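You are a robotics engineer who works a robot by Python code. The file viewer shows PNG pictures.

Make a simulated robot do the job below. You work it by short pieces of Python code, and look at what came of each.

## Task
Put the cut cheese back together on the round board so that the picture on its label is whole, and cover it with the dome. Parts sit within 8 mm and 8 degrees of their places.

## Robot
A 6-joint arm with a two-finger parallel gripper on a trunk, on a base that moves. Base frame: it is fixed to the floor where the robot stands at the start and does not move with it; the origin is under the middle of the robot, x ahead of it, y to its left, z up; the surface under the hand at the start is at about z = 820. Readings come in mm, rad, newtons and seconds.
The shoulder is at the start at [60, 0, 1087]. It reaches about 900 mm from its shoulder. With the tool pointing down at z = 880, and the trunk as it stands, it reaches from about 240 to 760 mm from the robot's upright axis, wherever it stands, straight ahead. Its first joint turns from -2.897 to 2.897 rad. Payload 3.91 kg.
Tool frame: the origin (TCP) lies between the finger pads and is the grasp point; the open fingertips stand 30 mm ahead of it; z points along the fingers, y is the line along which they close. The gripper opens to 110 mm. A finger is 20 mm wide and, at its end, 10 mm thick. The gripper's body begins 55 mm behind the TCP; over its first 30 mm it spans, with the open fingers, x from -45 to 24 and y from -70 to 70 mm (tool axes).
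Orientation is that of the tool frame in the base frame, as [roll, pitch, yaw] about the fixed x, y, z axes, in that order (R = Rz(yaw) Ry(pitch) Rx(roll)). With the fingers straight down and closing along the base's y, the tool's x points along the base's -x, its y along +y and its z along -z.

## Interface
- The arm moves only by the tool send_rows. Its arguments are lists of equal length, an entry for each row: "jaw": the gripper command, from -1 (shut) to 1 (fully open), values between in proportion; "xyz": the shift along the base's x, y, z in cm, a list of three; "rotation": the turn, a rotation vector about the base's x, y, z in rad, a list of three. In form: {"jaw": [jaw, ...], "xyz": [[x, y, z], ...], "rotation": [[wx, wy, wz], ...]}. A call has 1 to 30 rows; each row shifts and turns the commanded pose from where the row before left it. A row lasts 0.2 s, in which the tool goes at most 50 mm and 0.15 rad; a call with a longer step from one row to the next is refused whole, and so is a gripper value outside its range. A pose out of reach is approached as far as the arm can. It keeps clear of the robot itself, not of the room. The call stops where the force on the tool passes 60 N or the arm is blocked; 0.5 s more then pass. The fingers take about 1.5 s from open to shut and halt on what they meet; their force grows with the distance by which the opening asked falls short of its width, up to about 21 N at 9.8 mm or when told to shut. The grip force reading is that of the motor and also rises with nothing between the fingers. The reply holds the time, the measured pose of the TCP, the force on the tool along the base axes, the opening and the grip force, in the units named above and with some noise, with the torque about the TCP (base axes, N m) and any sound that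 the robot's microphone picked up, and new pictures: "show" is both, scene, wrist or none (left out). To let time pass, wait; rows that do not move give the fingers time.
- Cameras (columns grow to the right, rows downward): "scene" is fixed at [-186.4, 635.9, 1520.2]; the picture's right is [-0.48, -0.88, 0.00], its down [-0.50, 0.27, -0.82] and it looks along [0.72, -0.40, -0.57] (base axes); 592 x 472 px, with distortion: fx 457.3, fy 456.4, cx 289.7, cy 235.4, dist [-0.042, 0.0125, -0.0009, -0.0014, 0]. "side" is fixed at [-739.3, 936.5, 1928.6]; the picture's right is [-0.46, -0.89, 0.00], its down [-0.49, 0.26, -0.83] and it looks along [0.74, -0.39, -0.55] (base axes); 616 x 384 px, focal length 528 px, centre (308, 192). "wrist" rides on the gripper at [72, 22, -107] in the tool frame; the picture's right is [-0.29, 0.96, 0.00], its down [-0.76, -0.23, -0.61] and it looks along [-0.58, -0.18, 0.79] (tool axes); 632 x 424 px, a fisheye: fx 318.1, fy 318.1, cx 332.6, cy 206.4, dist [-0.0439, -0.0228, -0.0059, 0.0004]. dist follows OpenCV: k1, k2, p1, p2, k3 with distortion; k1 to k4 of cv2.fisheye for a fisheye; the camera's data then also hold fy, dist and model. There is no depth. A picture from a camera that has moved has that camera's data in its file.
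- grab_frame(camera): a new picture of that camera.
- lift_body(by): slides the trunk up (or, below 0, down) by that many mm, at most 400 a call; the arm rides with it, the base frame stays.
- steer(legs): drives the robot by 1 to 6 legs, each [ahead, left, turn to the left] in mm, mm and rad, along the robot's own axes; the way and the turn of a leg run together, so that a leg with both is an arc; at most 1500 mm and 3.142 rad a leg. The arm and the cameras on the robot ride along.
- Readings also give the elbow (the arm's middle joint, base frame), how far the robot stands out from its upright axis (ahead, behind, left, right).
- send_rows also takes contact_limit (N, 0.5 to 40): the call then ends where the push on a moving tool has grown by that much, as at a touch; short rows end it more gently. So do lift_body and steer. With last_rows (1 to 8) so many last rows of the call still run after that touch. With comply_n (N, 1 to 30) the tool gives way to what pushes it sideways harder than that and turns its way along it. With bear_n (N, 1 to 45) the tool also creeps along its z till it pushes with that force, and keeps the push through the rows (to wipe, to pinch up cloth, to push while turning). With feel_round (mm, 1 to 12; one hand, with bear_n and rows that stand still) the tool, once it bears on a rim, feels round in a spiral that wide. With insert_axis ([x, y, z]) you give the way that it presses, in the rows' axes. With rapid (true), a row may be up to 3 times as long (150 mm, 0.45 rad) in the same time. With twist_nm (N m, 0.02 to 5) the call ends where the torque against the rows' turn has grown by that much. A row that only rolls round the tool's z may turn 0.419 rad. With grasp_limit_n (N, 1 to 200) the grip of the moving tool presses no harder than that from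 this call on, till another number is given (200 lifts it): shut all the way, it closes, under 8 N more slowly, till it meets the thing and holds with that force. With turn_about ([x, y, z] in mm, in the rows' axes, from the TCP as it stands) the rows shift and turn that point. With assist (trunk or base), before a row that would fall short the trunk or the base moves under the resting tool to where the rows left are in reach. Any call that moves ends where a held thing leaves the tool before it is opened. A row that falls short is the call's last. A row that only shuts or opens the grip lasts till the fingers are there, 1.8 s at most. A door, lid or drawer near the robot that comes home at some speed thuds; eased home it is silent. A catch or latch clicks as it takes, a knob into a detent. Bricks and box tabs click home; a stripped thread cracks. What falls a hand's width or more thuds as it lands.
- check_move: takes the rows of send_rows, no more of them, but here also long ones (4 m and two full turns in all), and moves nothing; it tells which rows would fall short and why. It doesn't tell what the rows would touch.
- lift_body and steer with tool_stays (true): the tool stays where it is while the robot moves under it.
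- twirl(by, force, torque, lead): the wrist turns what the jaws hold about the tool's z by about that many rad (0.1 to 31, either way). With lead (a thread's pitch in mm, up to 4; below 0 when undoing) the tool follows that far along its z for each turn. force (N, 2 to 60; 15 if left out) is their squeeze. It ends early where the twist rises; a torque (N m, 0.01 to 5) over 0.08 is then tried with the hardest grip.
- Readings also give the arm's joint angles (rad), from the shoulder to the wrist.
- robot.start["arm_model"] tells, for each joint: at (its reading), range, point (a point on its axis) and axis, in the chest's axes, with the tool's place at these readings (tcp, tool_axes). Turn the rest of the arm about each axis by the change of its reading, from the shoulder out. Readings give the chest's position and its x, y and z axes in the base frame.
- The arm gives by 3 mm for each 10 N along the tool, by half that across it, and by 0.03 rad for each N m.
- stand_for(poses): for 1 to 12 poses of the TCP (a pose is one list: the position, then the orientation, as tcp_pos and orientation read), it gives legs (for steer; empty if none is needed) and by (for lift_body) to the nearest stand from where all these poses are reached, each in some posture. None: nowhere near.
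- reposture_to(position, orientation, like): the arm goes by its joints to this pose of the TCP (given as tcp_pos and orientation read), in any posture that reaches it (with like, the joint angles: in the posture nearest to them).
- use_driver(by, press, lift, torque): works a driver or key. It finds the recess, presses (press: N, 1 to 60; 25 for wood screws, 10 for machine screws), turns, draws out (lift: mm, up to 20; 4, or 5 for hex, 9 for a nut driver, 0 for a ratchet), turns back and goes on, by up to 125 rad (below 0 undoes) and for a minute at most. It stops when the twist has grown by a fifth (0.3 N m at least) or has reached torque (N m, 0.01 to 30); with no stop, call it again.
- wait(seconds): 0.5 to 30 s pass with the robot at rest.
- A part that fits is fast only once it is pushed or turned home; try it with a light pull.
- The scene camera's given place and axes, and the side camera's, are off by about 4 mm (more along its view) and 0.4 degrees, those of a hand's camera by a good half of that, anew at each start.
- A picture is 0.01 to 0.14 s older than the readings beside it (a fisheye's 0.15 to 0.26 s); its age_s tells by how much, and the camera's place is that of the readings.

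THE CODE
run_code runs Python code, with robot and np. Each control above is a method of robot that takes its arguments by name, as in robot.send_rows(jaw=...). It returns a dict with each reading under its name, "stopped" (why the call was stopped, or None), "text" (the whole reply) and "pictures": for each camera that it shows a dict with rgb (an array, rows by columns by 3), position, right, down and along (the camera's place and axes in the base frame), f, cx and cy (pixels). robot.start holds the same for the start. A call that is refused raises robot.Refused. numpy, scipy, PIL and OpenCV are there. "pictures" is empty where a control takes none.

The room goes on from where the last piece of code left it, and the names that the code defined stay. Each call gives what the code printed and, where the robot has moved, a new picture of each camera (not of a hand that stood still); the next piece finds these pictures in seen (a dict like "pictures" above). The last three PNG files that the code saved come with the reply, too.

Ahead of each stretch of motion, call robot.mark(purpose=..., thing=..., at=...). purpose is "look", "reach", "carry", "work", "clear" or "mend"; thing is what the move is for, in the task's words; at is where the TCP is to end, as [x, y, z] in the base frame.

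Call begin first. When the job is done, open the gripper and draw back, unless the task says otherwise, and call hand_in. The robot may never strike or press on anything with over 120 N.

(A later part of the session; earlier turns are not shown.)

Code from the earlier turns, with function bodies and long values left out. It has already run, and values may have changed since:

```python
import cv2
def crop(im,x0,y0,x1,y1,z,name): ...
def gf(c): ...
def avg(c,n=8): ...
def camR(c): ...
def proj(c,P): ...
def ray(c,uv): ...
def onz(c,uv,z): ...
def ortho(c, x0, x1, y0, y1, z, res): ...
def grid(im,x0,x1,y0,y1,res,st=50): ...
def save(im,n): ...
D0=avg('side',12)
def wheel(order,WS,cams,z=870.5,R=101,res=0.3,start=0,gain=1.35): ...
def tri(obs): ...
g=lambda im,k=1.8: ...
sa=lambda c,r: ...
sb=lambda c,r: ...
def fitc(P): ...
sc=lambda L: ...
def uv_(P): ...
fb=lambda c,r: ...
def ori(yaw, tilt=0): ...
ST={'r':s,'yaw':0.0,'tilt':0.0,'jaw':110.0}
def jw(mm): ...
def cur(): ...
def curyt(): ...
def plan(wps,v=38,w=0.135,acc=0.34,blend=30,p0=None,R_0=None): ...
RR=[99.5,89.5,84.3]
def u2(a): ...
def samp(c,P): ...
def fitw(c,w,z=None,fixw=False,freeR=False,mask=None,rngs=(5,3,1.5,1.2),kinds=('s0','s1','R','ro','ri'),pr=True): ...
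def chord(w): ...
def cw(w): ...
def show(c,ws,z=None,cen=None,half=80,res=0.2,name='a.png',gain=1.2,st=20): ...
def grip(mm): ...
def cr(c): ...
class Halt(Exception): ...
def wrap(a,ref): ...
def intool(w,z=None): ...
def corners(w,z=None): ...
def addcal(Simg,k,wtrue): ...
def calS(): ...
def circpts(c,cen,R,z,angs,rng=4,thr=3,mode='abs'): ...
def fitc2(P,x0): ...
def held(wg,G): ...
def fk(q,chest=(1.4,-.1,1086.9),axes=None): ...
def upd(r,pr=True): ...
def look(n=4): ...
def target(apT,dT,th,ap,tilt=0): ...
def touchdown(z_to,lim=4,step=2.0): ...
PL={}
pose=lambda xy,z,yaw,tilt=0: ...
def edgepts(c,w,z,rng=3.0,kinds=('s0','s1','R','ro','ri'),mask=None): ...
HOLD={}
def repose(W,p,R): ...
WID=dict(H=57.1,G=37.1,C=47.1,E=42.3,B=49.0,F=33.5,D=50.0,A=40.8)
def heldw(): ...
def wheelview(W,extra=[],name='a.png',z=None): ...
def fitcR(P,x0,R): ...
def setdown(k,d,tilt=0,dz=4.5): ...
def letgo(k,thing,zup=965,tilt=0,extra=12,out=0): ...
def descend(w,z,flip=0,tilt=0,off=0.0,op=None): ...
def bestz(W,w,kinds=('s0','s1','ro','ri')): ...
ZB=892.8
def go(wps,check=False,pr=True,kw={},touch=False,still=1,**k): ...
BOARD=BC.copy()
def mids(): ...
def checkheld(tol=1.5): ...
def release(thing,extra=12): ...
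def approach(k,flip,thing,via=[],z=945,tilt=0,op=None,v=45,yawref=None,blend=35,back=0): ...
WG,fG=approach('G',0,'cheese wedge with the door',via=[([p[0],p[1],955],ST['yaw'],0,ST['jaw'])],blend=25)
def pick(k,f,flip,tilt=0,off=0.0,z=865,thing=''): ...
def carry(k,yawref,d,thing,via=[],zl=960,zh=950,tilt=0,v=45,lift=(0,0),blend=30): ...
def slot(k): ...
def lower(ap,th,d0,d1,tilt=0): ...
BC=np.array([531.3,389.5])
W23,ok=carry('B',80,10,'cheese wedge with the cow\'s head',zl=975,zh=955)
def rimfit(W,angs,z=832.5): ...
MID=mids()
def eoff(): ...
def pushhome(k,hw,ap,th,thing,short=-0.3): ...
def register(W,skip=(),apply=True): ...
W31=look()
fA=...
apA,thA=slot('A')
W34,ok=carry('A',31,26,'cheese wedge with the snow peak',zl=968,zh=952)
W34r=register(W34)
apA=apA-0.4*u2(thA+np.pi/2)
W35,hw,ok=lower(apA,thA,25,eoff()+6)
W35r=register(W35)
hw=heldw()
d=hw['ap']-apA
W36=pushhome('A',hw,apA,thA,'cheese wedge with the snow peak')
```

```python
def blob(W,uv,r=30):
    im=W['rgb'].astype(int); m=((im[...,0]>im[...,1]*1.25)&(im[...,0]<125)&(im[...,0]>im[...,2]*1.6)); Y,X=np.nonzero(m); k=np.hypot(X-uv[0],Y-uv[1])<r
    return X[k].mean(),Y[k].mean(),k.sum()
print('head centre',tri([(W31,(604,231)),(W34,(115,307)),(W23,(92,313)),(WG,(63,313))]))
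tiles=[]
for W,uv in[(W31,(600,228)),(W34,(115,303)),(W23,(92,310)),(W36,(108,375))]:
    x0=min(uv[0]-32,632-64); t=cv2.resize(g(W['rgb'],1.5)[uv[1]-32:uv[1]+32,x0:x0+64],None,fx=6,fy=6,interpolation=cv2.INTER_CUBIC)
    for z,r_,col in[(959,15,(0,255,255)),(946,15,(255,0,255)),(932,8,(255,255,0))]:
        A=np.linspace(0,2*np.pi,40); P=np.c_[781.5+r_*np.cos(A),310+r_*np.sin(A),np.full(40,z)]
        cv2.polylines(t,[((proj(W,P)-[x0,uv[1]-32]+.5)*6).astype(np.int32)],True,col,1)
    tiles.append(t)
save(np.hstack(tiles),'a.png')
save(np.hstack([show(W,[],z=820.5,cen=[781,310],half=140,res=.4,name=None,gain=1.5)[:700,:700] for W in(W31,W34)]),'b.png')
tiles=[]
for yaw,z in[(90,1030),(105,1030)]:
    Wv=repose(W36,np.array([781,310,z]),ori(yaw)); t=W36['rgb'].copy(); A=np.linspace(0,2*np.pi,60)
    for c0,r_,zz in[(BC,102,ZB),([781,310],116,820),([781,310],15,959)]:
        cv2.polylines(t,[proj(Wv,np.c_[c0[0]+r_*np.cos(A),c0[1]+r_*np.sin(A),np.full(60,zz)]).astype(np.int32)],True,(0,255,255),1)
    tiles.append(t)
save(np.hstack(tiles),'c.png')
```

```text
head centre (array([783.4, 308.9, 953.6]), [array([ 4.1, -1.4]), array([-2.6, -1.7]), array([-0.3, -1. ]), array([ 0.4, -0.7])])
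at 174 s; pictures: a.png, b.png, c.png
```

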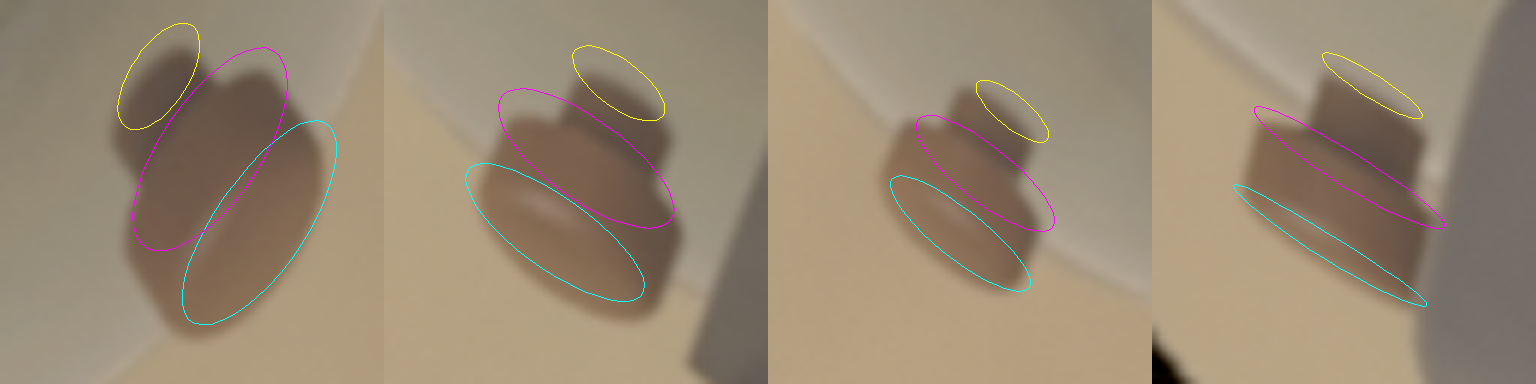

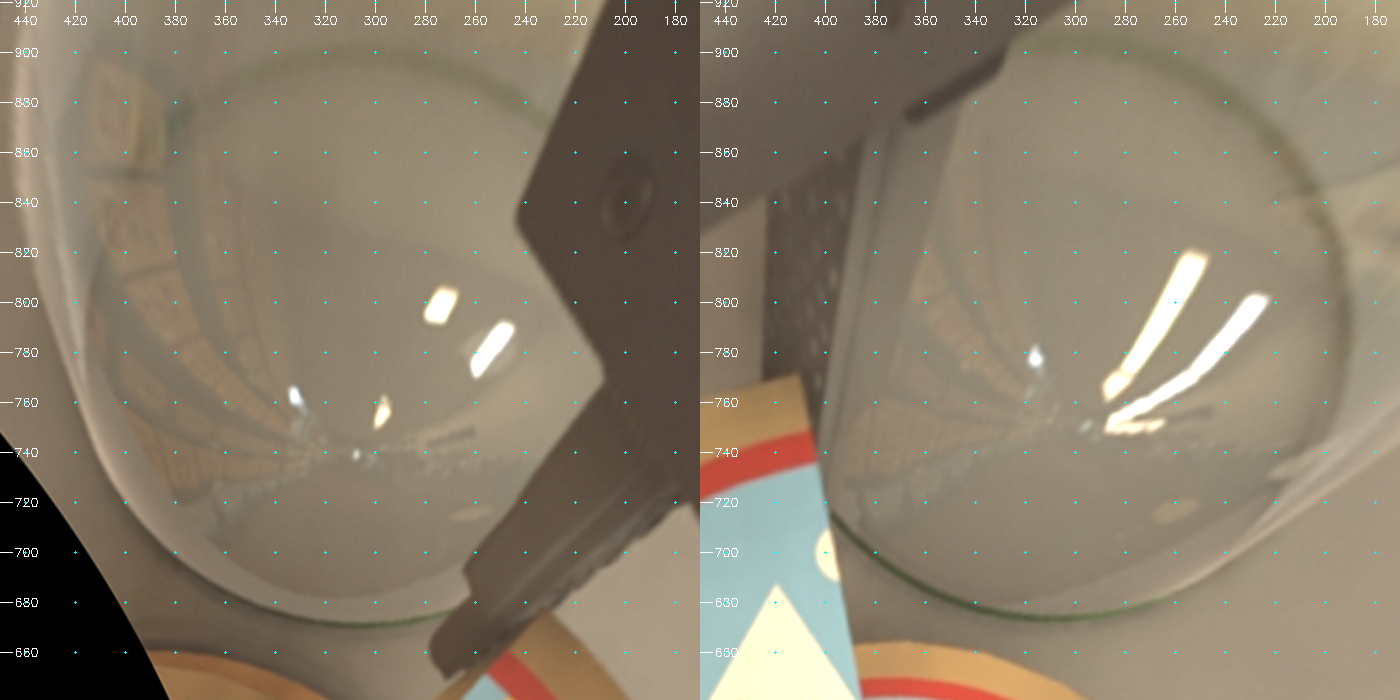

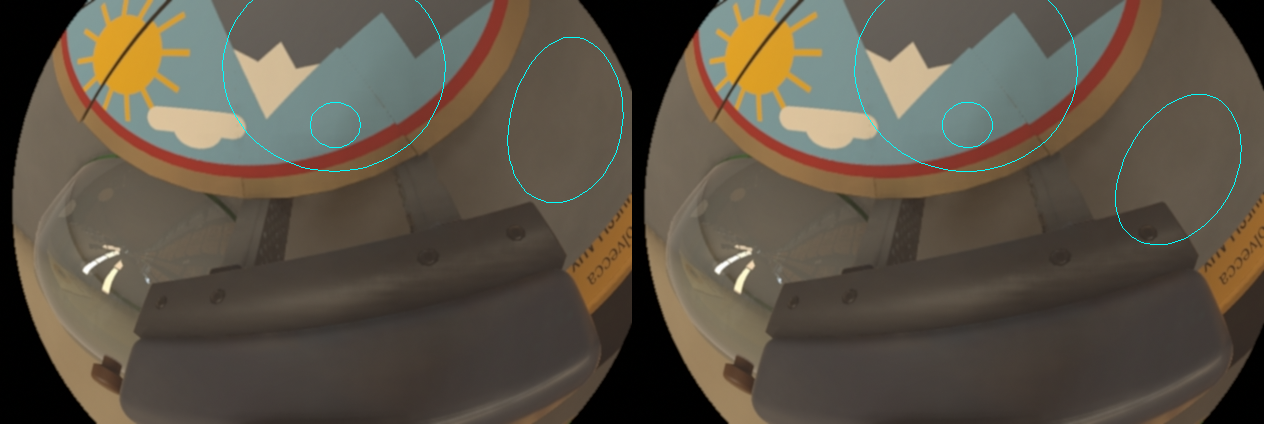

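```python
d=u2(thA); p,_=cur()
wp=[([*(p[:2]+5*d),p[2]+4],ST['yaw'],0,ST['jaw']),([*(p[:2]+7*d),1005],ST['yaw']+8,0,ST['jaw']),([784,309,1025],90,0,54)]
go(wp,check=True,blend=35,v=42)
robot.mark(purpose='reach',thing='dome',at=[784,309,969])
go(wp,blend=35,v=42)
W37=look(6)
show(W37,[],z=960,cen=[784,309],half=40,res=.1,name='a.png',gain=1.5,st=10)
W37r=register(W37,apply=False)
im=ortho(W37r,BC[0]-135,BC[0]+135,BC[1]-135,BC[1]+135,ZB,.3); save(np.clip(im*1.3,0,255).astype(np.uint8),'b.png')
show(W37,[],z=820.5,cen=[784,309],half=140,res=.3,name='c.png',gain=1.5)
```

```text
13 rows every row is in reach
t 176.5 tcp [783.7, 307.4, 1024.5] ori [3.134, -0.001, -1.566] F [-0.5, 0.3, 0.1] T [0.02, 0.0, 0.0] w 53.4 0.0 q [0.154, 0.876, 0.0, 0.946, -0.003, 1.325, -1.731] stop None
fused [782.83, 307.14, 1024.63] [3.1351, -0.0011, -1.566] cam-read [-1.  -0.5  0.4] fk-read [-2.4 -0.4 -0. ]
register [1.4 0.7 1.2] n 245 mad 0.35
at 177 s; pictures: scene, wrist, side, a.png, b.png, c.png
```

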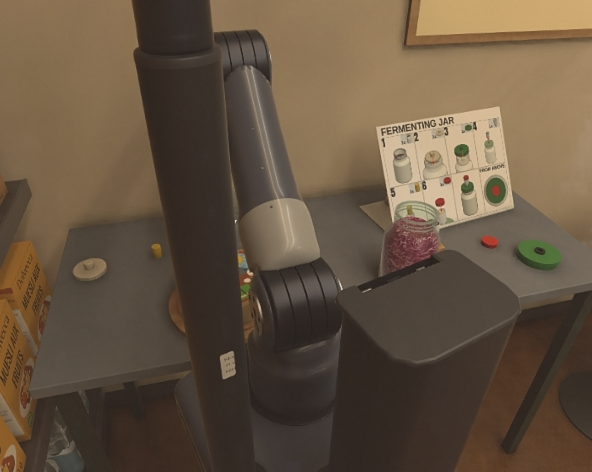

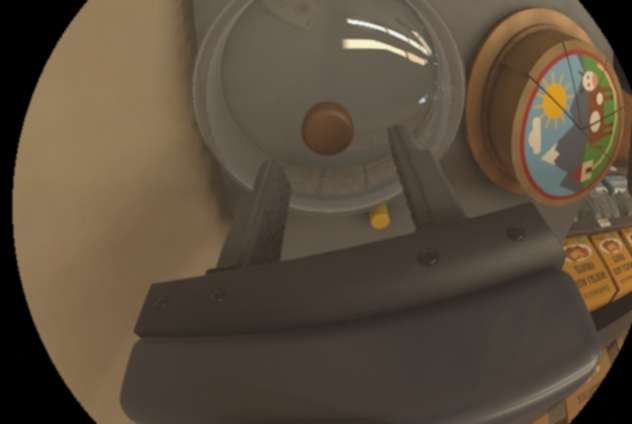

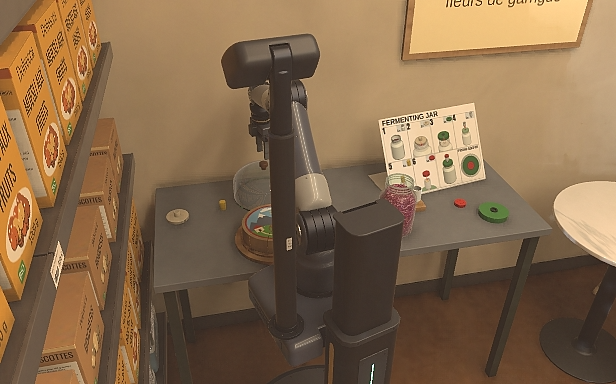

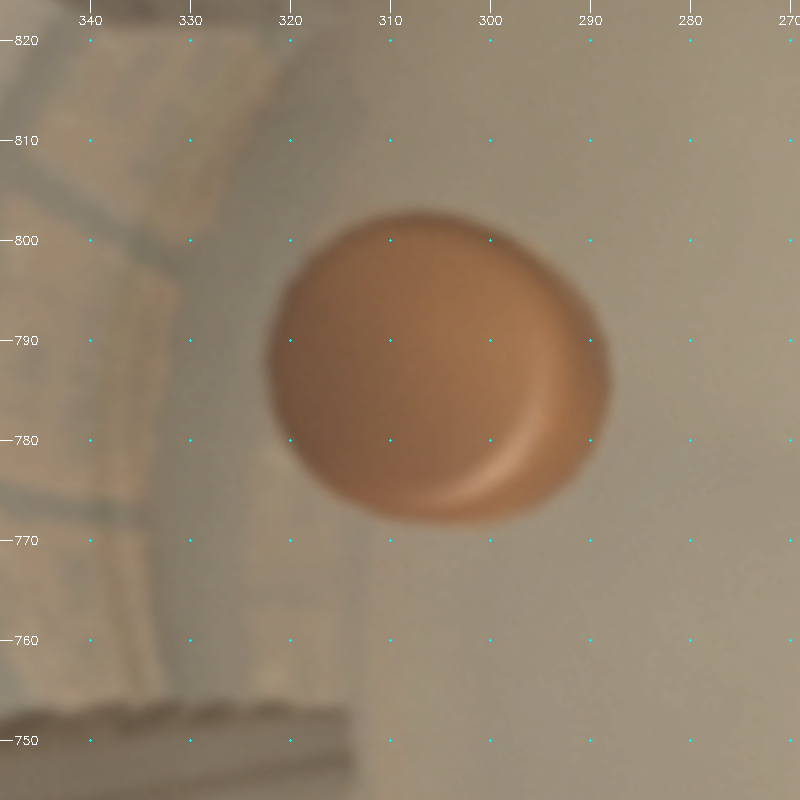

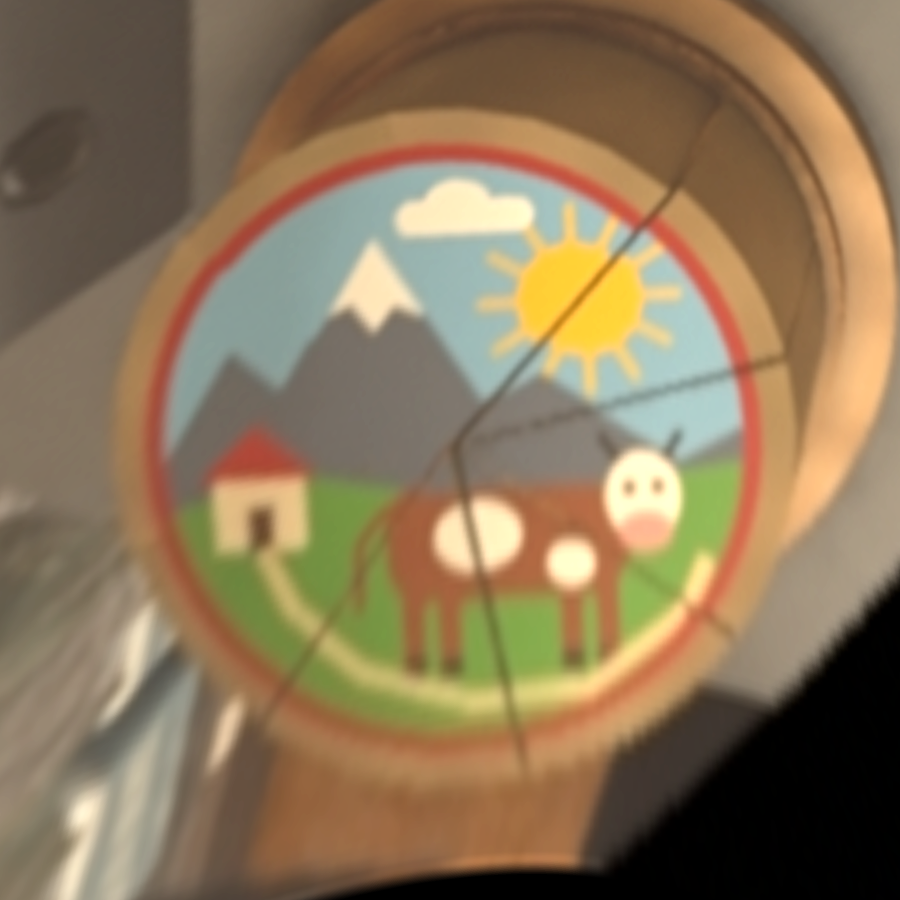

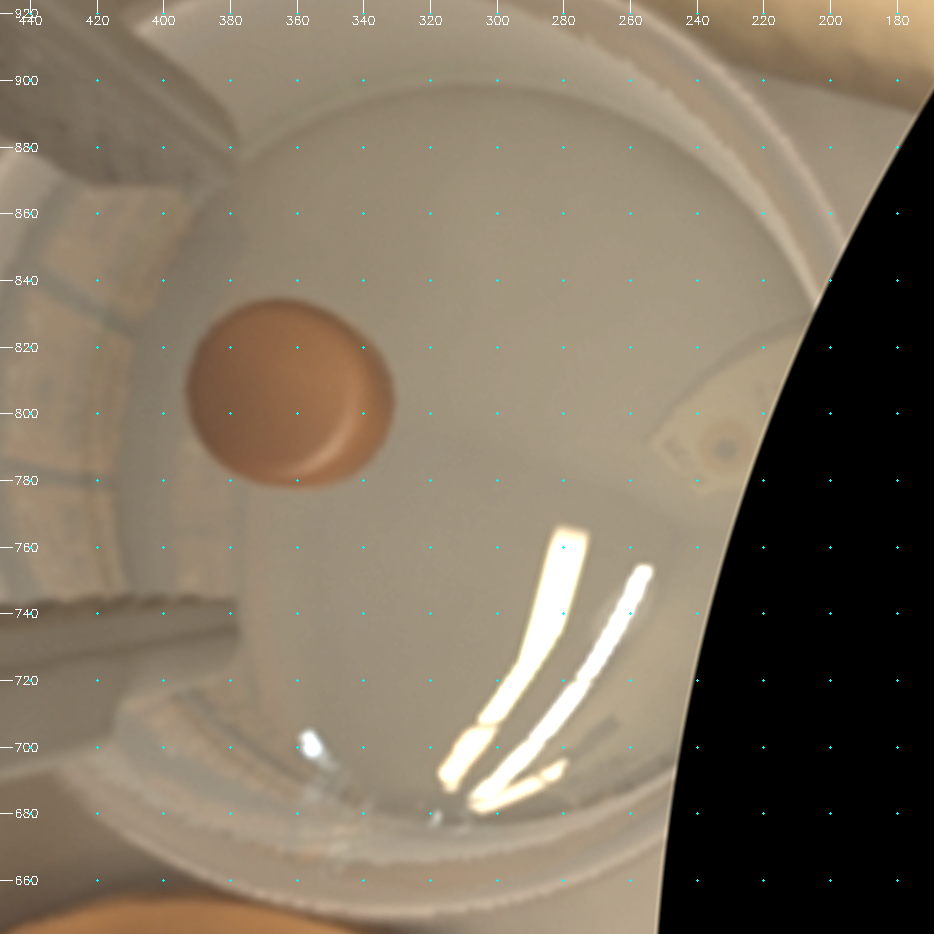

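```python
P=circpts(W37,[787.5,307],111.5,820.5,list(range(-60,45,3))+list(range(165,205,3)),rng=4,thr=2.0); print('foot',fitc2(P,[787,307,112]))
for z in (958,961):
    P=circpts(W37,[788,307.5],15,z,range(10,150,6),rng=2.5,thr=5); print('knob',z,fitc2(P,[788,307,15]))
KN=np.array([787.8,307.2])
go([([KN[0],KN[1],998],90,0,54),([KN[0],KN[1],969],90,0,54)],v=20,blend=5,kw=dict(contact_limit=8))
W38=look(); 
for z in (958,961):
    P=circpts(W38,KN,15,z,range(20,150,6),rng=3.5,thr=4); print('knob',z,fitc2(P,[788,307,15]))
P=circpts(W38,[787.5,307],111.5,820.5,list(range(-50,20,3))+list(range(165,205,3)),rng=4,thr=2.0); print('foot',fitc2(P,[787,307,112]))
show(W38,[],z=960,cen=KN,half=40,res=.1,name='a.png',gain=1.5,st=10)
```

```text
foot (array([787.7, 307. , 111.5]), np.float64(0.11), 45)
knob 958 (array([787.8, 307.7,  15.7]), np.float64(0.04), 24)
knob 961 (array([787.4, 306.5,  15.4]), np.float64(0.05), 24)
t 179.3 tcp [788.8, 309.9, 971.5] ori [-3.14, 0.001, -1.568] F [0.1, -0.4, 0.1] T [-0.01, 0.01, 0.01] w 53.4 0.1 q [0.152, 0.951, 0.0, 0.977, 0.002, 1.208, -1.73] stop None
fused [788.75, 309.01, 971.32] [-3.1394, 0.0019, -1.568] cam-read [ 0.  -1.4 -0.3] fk-read [-0.2 -1.9 -0.3]
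knob 958 (array([786.6, 309. ,  15.4]), np.float64(0.04), 22)
knob 961 (array([786.2, 307.2,  15. ]), np.float64(0.03), 22)
foot (array([786.8, 308.1, 111.1]), np.float64(0.12), 36)
at 179 s; pictures: scene, wrist, side, a.png
```

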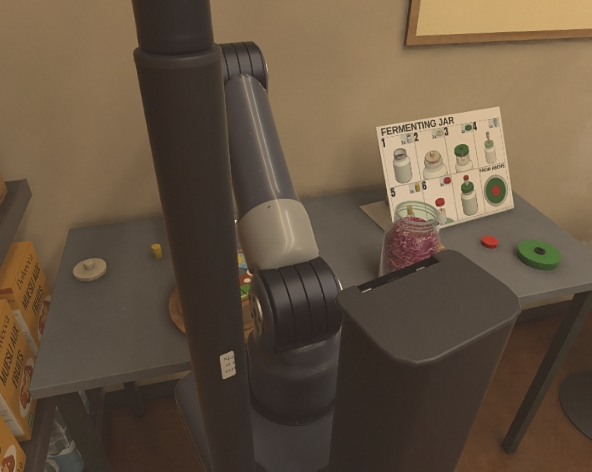

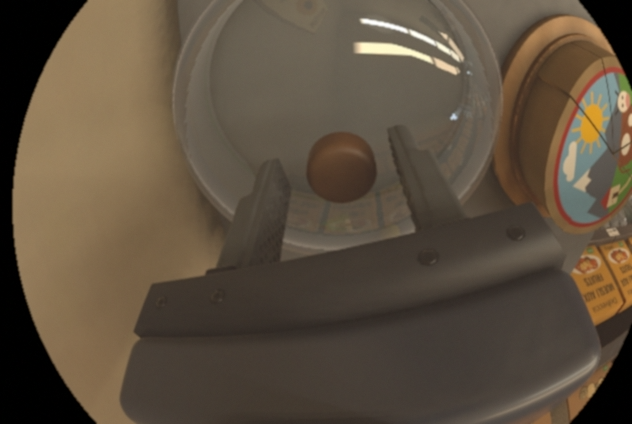

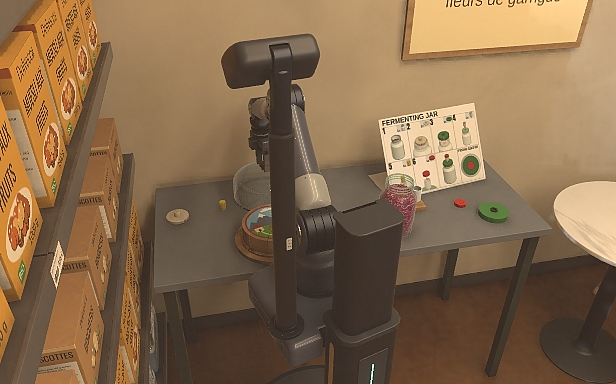

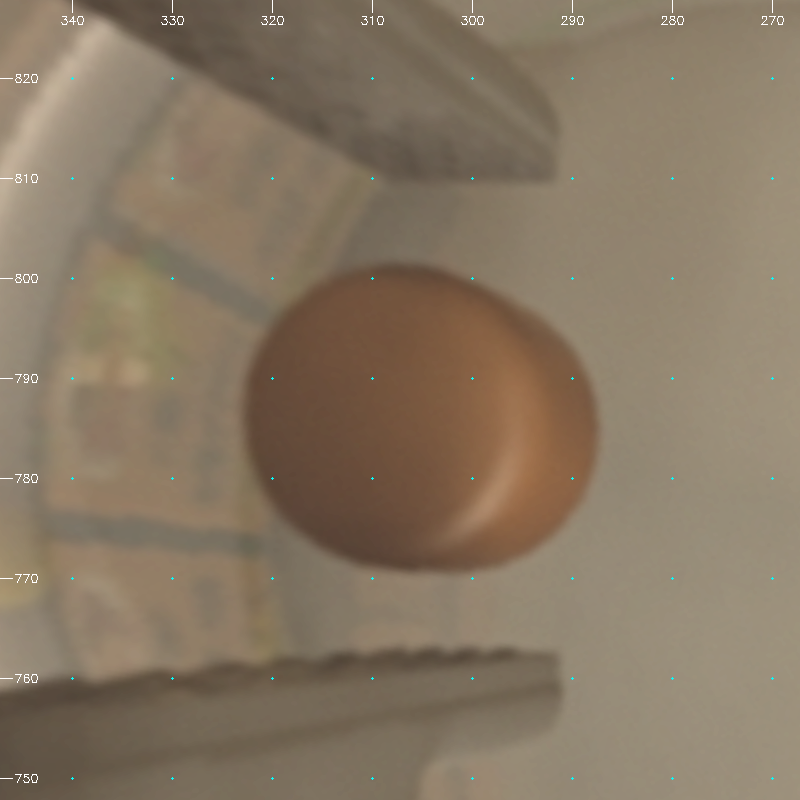

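```python
grip(0)
assert 25<ST['r']['grip_width']<35
W39=look(); GD=cur()
def footfit(W,c,z,angs=list(range(-50,20,3))+list(range(165,205,3)),R=111.3,rng=4):
    P=circpts(W,c,R,z,angs,rng=rng,thr=2.0); return fitc2(P,[*c,R])
ft=footfit(W39,GD[0][:2],820.5); print(ft); FT=GD[1].inv().apply(np.r_[ft[0][:2],820.5]-GD[0]); print('foot in tool',FT)
robot.mark(purpose='carry',thing='dome',at=[*BOARD,GD[0][2]+12.5])
p=GD[0]
go([([p[0]-4,p[1]+1,p[2]+100],90,0,0)],v=22,acc=.25)
W40=look(); save(np.hstack([W39['rgb'],W40['rgb']]),'a.png')
```

```text
t 180.0 tcp [788.6, 310.1, 971.6] ori [3.141, -0.001, -1.568] F [-0.6, -0.8, 0.0] T [0.0, -0.06, 0.0] w 31.2 21.1 q [0.15, 0.951, 0.0, 0.977, 0.002, 1.21, -1.728] stop None
fused [788.53, 309.38, 971.44] [-3.1414, 0.0006, -1.5681] cam-read [ 0.  -1.5 -0.2] fk-read [-0.3 -1.  -0.4]
(array([788.7, 308.5, 111.3]), np.float64(0.11), 34)
foot in tool [ 9.71019012e-01 -1.38547589e-01  1.50939474e+02]
t 182.1 tcp [784.6, 308.2, 1068.2] ori [3.141, 0.0, -1.575] F [-0.3, -0.4, -4.0] T [0.01, 0.03, 0.0] w 31.2 21.2 q [0.152, 0.838, 0.0, 0.876, 0.002, 1.428, -1.721] stop None
fused [784.17, 308.36, 1068.97] [3.1415, 0.0006, -1.5763] cam-read [-0.4 -0.   1.8] fk-read [-1.4  0.7  0.8]
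at 182 s; pictures: scene, wrist, side, a.png
```

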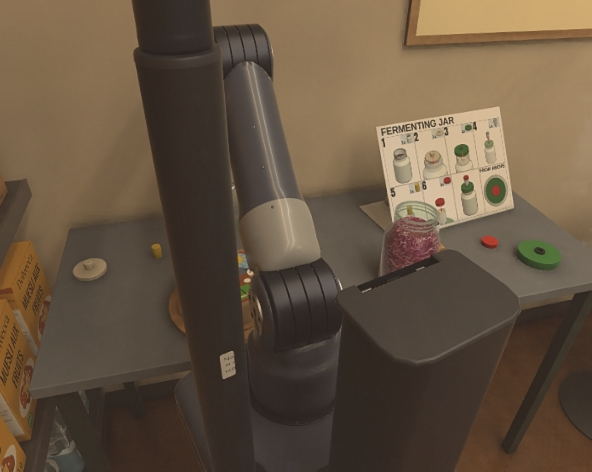

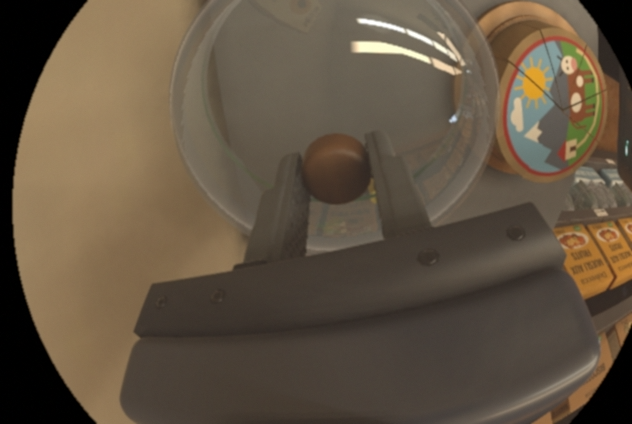

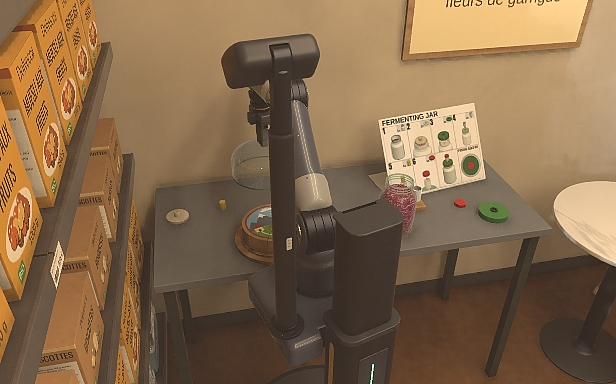

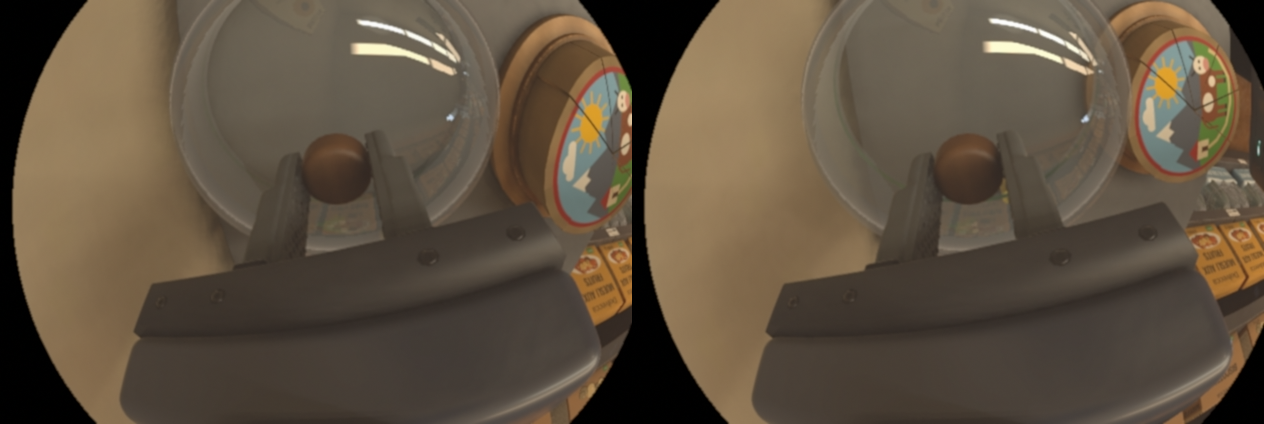

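```python
def footxy():
    p,R=cur(); return p+R.apply(FT)
q=BOARD+[0.7,0]-ori(90).apply(FT)[:2]
go([([q[0],q[1],1064],90,0,0)],v=32,acc=.22)
W41=look(6); W41r=register(W41,apply=False)
c_=rimfit(W41,list(range(-30,40,2))+list(range(135,200,2)))
print('foot',footxy().round(1))
im=show(W41r,list(PL.values()),z=ZB,cen=BC,half=135,res=.27,name='a.png',gain=1.3)
show(W41,[],z=832.5,cen=BOARD,half=150,res=.3,name='b.png',gain=1.3)
```

```text
t 185.2 tcp [530.0, 391.0, 1063.8] ori [3.14, 0.002, -1.567] F [0.5, 0.2, -4.2] T [0.0, -0.01, 0.01] w 31.2 21.2 q [0.019, 0.175, 0.0, 1.873, 0.003, 1.093, -1.597] stop None
fused [529.95, 391.0, 1064.18] [3.1414, 0.0023, -1.5683] cam-read [-0.5 -0.3  0.1] fk-read [0.5 0.5 1.6]
register [-0.8  0.9  3.9] n 196 mad 0.45
rim (array([531.4, 387.9]), np.float64(1.14), 52) (array([530.5, 387.8, 126.9]), np.float64(0.32), 52)
foot [530.1 390.4 913.2]
at 185 s; pictures: scene, wrist, side, a.png, b.png
```

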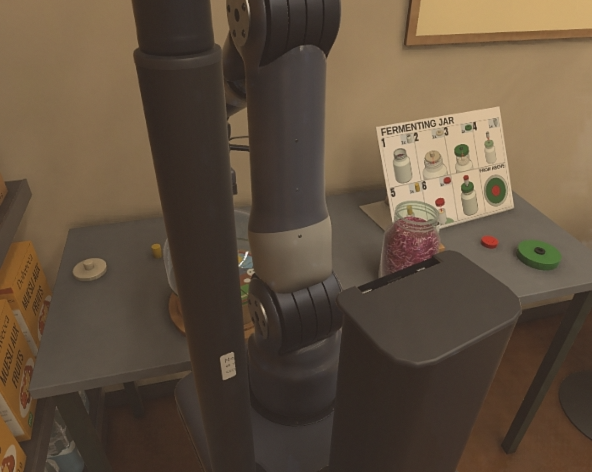

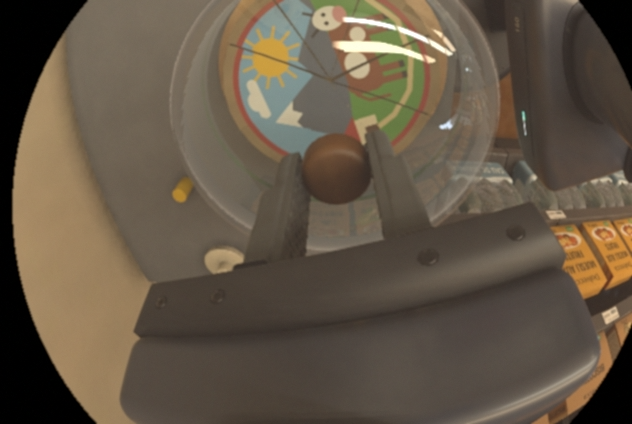

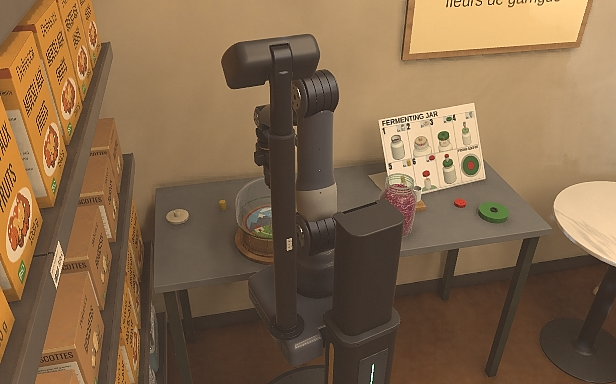

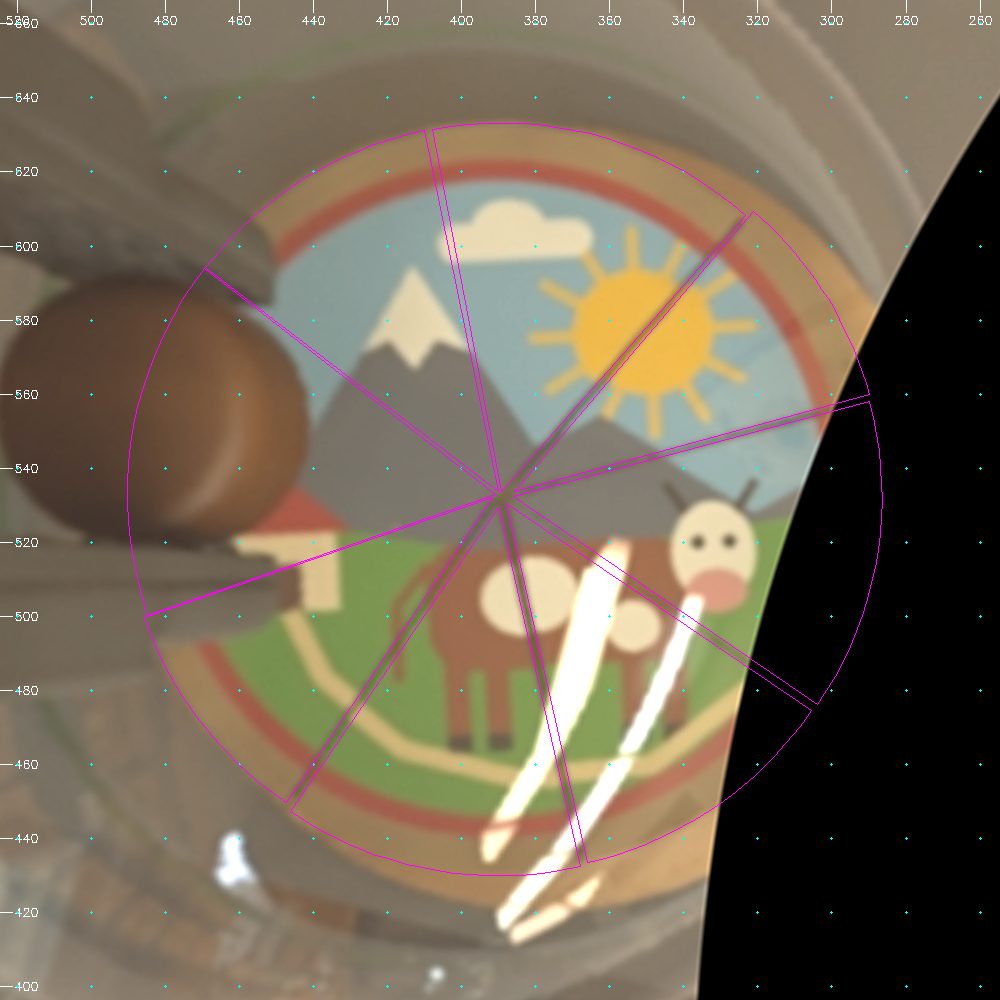

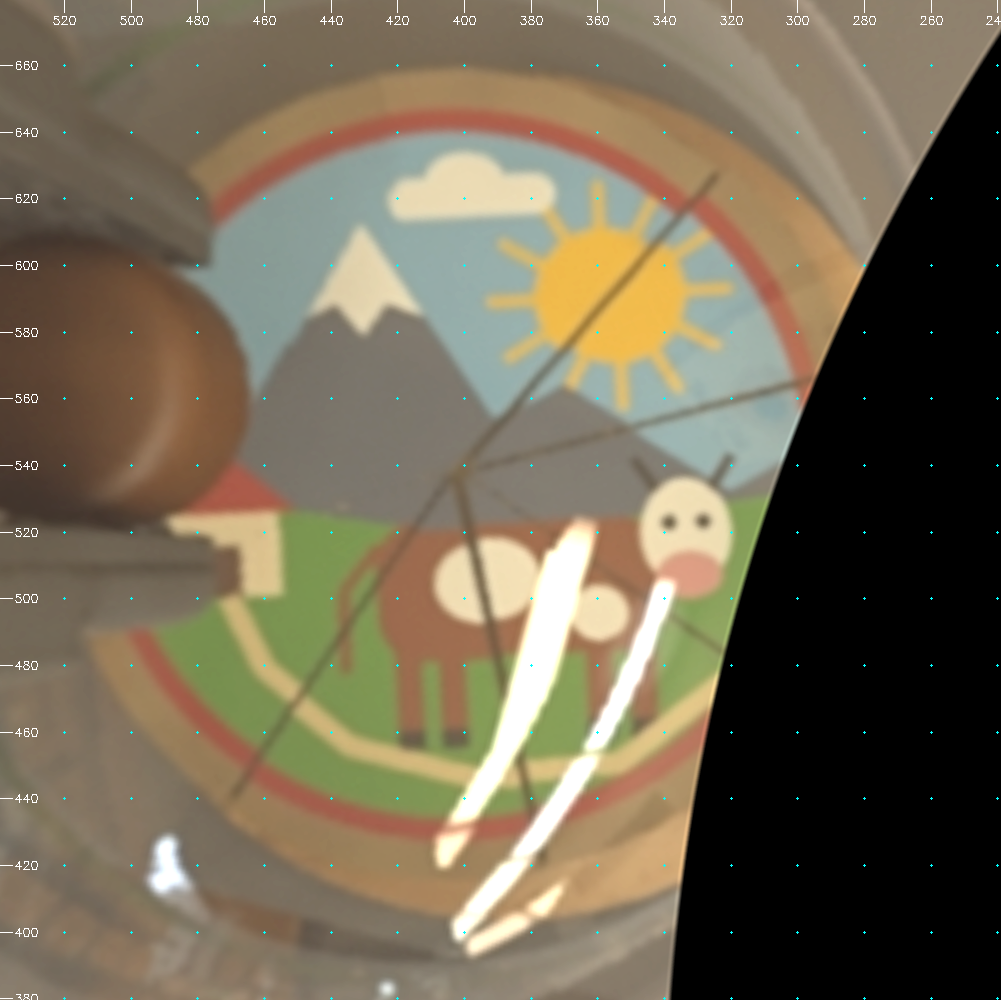

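```python
ST['r']=dict(ST['r'],tcp_pos=(np.array(ST['r']['tcp_pos'])+[-0.8,0.9,0]).tolist())
q=BOARD+[0.4,0]-ori(90).apply(FT)[:2]
go([([q[0],q[1],1050],90,0,0),([q[0],q[1],1000],90,0,0)],v=10,blend=3,kw=dict(contact_limit=4))
W42=look(6); W42r=register(W42)
print('foot',footxy().round(1),'board',BOARD)
f=footxy(); print(footfit(W42r,f[:2],f[2],angs=list(range(-10,60,3))+list(range(130,190,3))))
im=show(W42r,[],z=f[2],cen=BOARD,half=150,res=.3,name=None,gain=1.3)
cv2.circle(im,(int((BOARD[1]+150-f[1])/.3),int((BOARD[0]+150-f[0])/.3)),int(111.3/.3),(255,0,255),1); save(im,'a.png')
```

```text
t 188.6 tcp [530.3, 389.7, 999.2] ori [3.14, 0.002, -1.567] F [0.3, -0.2, -3.7] T [0.04, 0.03, 0.02] w 31.2 21.2 q [0.024, 0.307, 0.0, 1.962, 0.003, 0.871, -1.604] stop None
fused [530.88, 389.48, 999.09] [3.1411, 0.0033, -1.5675] cam-read [ 0.9 -0.8 -0.7] fk-read [1.3 0.1 0.5]
register [-0.  -1.   2.5] n 229 mad 0.41
foot [530.9 388.  848.1] board [529.5 389.2]
(array([532.2, 388.4, 110.4]), np.float64(1.32), 36)
at 189 s; pictures: scene, wrist, side, a.png
```

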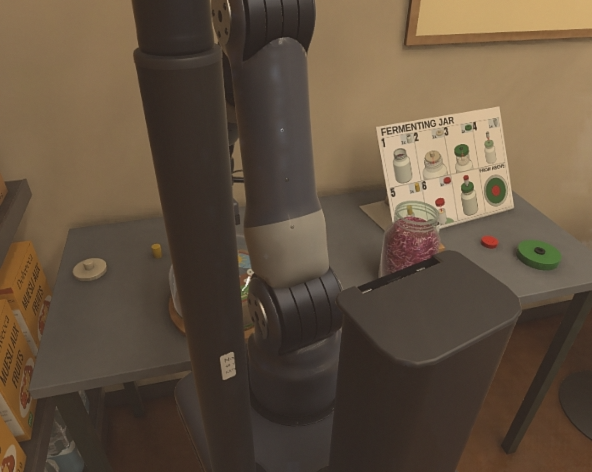

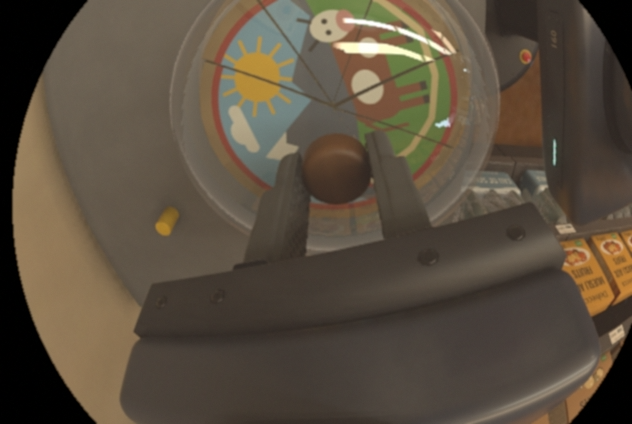

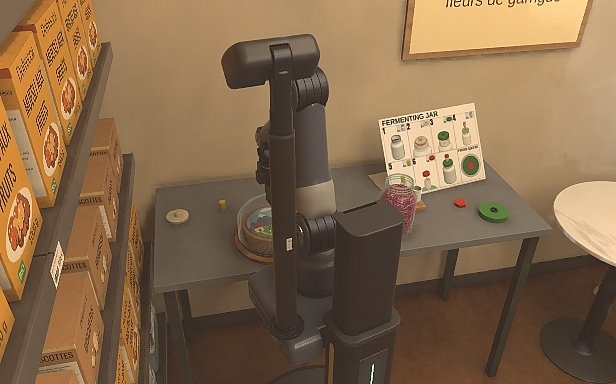

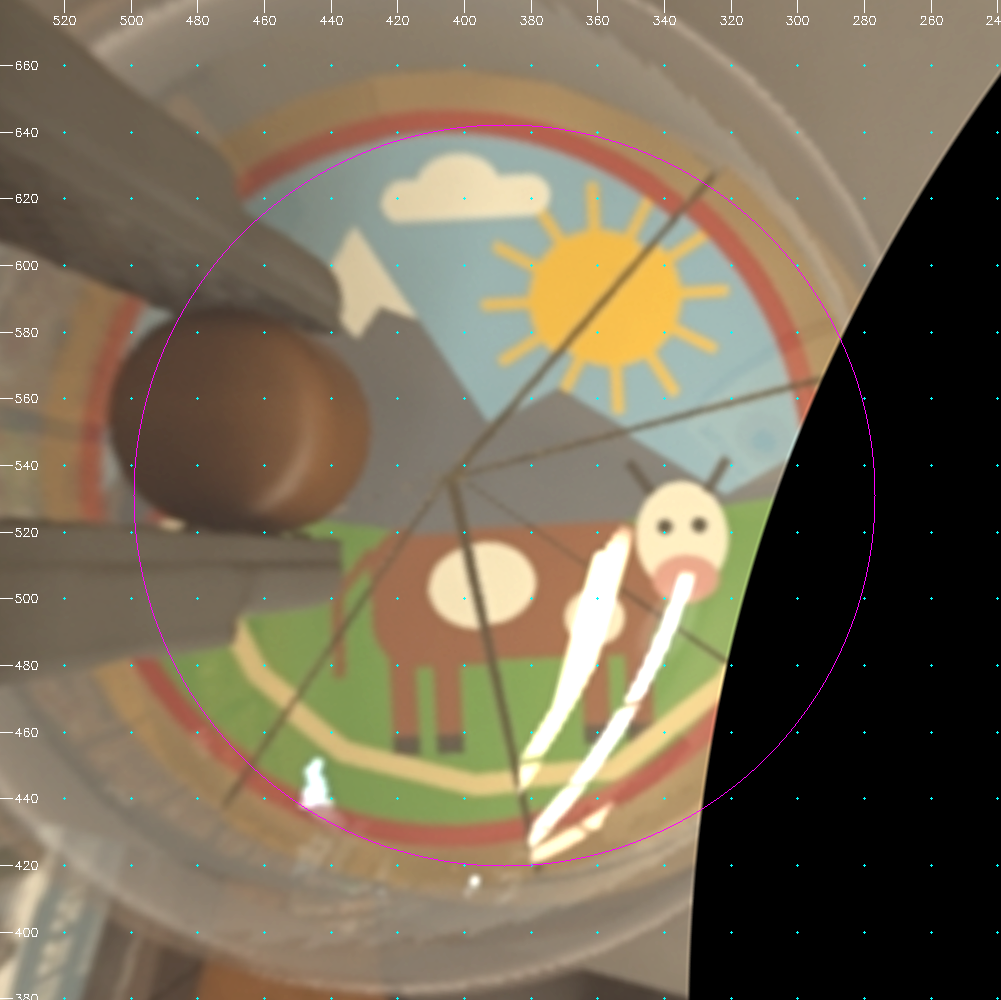

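```python
n=12
xyz=[[-0.05,0.04,-0.2]]*2+[[0,0,-0.2]]*(n-2)
r=robot.send_rows(jaw=[-1.0]*n,xyz=xyz,rotation=[[0,0,0]]*n,contact_limit=5); upd(r)
W43=look(6); W43r=register(W43); print('foot',footxy().round(1))
D1=avg('side',8); S5=avg('scene',8)
crop(g(D1['rgb'],1.3),220,180,300,275,10,'a.png')
save(np.hstack([W42['rgb'],W43['rgb']]),'b.png')
```

```text
t 191.1 tcp [531.1, 390.1, 984.1] ori [-3.141, 0.003, -1.567] F [0.5, 0.5, -2.7] T [0.02, 0.17, -0.01] w 31.2 20.7 q [0.024, 0.339, 0.0, 1.977, 0.003, 0.824, -1.606] stop stopped in row 10: the force on the tool changed by as much as was asked; the commanded pose now lies on the row's line, as far along as the tool got
fused [531.12, 389.8, 984.99] [-3.1402, 0.0035, -1.5675] cam-read [-0.2 -0.7  1.4] fk-read [ 0.4 -0.3  1.9]
register [-1.1 -0.2  2.4] n 228 mad 0.38
foot [530.4 389.1 834. ]
at 191 s; pictures: scene, wrist, side, a.png, b.png
```

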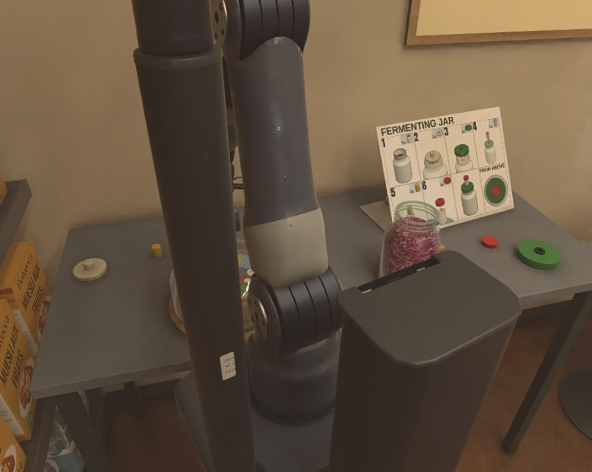

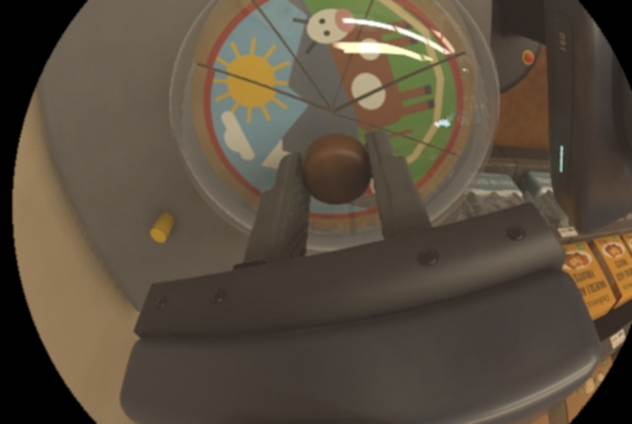

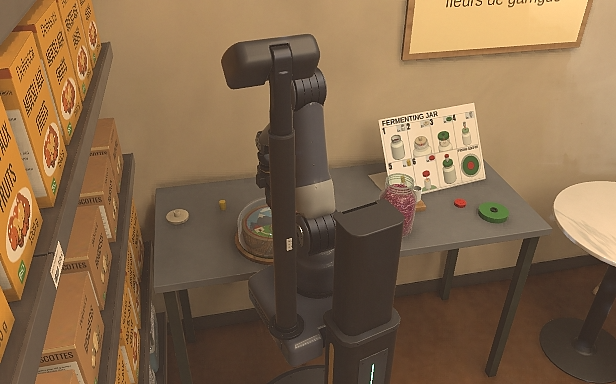

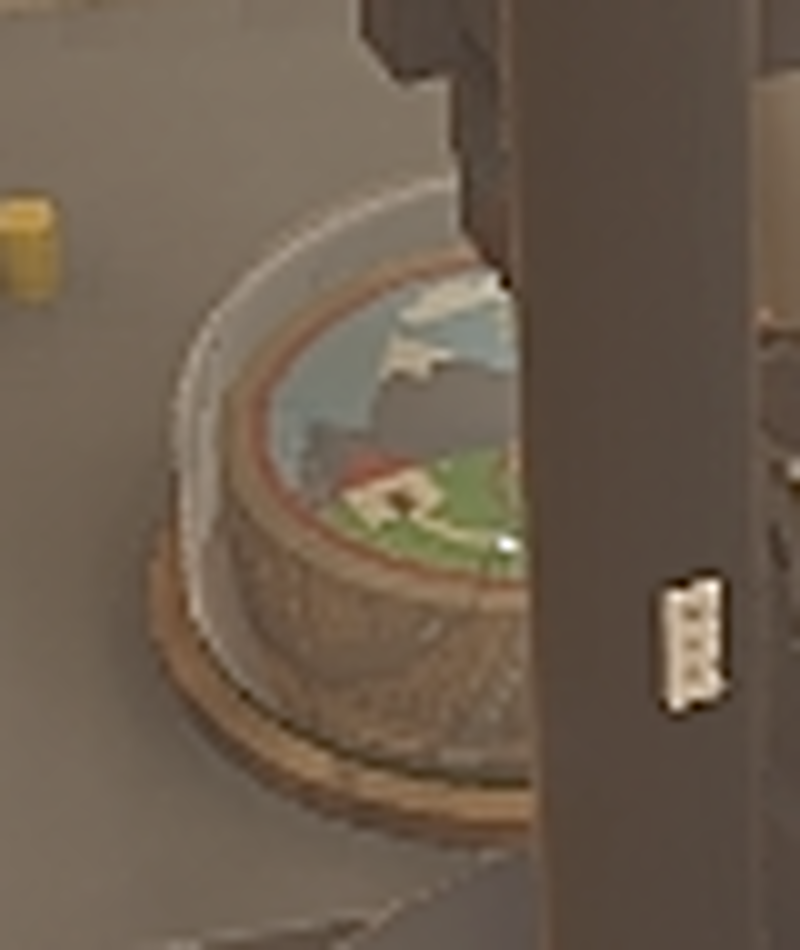

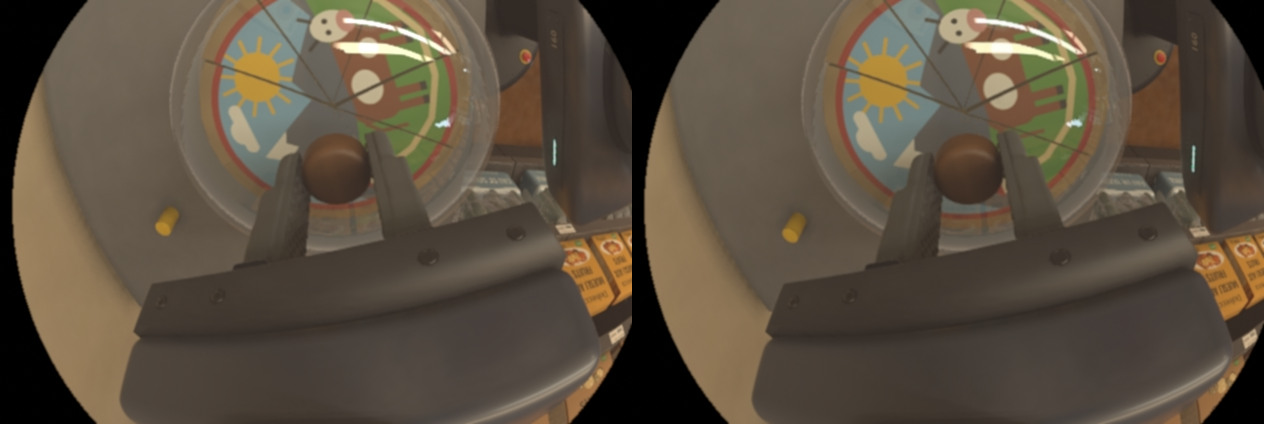

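```python
p,_=cur()
robot.mark(purpose='clear',thing='dome',at=[p[0],p[1]-60,1120])
grip(62)
go([([p[0],p[1],1040],90,0,80),([p[0],p[1]-60,1120],90,0,110)],v=30,blend=20)
W44=look(8); W44r=register(W44,apply=False)
im=ortho(W44r,BC[0]-140,BC[0]+140,BC[1]-140,BC[1]+140,ZB,.28); save(np.clip(im*1.3,0,255).astype(np.uint8),'a.png')
for k,w in PL.items():
    P=np.array([(e[1][0],e[1][1],RR[1] if e[0]=='ro' else RR[2]) for e in edgepts(W44r,w,ZB,3.0,('ro','ri'))])
    if len(P): print(k,len(P),'ring out from wheel centre by',np.median(np.linalg.norm(P[:,:2]-BC,axis=1)-P[:,2]).round(1),'from board centre',np.median(np.linalg.norm(P[:,:2]-BOARD,axis=1)-P[:,2]).round(1))
S6=avg('scene',8); D2=avg('side',8)
save(np.hstack([cv2.resize(g(c['rgb'],1.3)[y0:y0+200,x0:x0+400],None,fx=2,fy=2,interpolation=cv2.INTER_CUBIC) for c,x0,y0 in[(D0,140,110),(D2,140,110)]]),'b.png')
im=show(W44r,[],z=833,cen=BOARD,half=150,res=.3,name=None,gain=1.3); save(im,'c.png')
```

```text
t 191.9 tcp [530.3, 389.5, 984.3] ori [-3.141, 0.002, -1.567] F [-0.8, -0.4, -0.4] T [0.04, 0.0, 0.05] w 62.1 0.0 q [0.024, 0.339, 0.0, 1.981, 0.003, 0.822, -1.604] stop None
t 194.1 tcp [529.2, 329.7, 1121.1] ori [-3.139, 0.0, -1.576] F [0.0, -0.4, 0.4] T [-0.01, 0.02, -0.02] w 107.9 0.1 q [0.208, 0.112, 0.0, 1.752, 0.0, 1.274, -1.778] stop None
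fused [528.93, 329.71, 1121.13] [-3.1386, 0.0002, -1.5761] cam-read [-0.7 -0.1 -0.5] fk-read [-0.1  0.1  0.9]
register [-1.4  1.3  3.4] n 259 mad 0.52
H 25 ring out from wheel centre by 2.1 from board centre 2.9
C 49 ring out from wheel centre by 1.2 from board centre -0.5
G 30 ring out from wheel centre by 0.3 from board centre -0.5
B 52 ring out from wheel centre by 3.4 from board centre 2.8
D 56 ring out from wheel centre by 1.9 from board centre 3.5
E 37 ring out from wheel centre by 1.6 from board centre 0.0
F 34 ring out from wheel centre by 4.0 from board centre 4.7
A 26 ring out from wheel centre by 1.5 from board centre 3.2
at 194 s; pictures: scene, wrist, side, a.png, b.png, c.png
```

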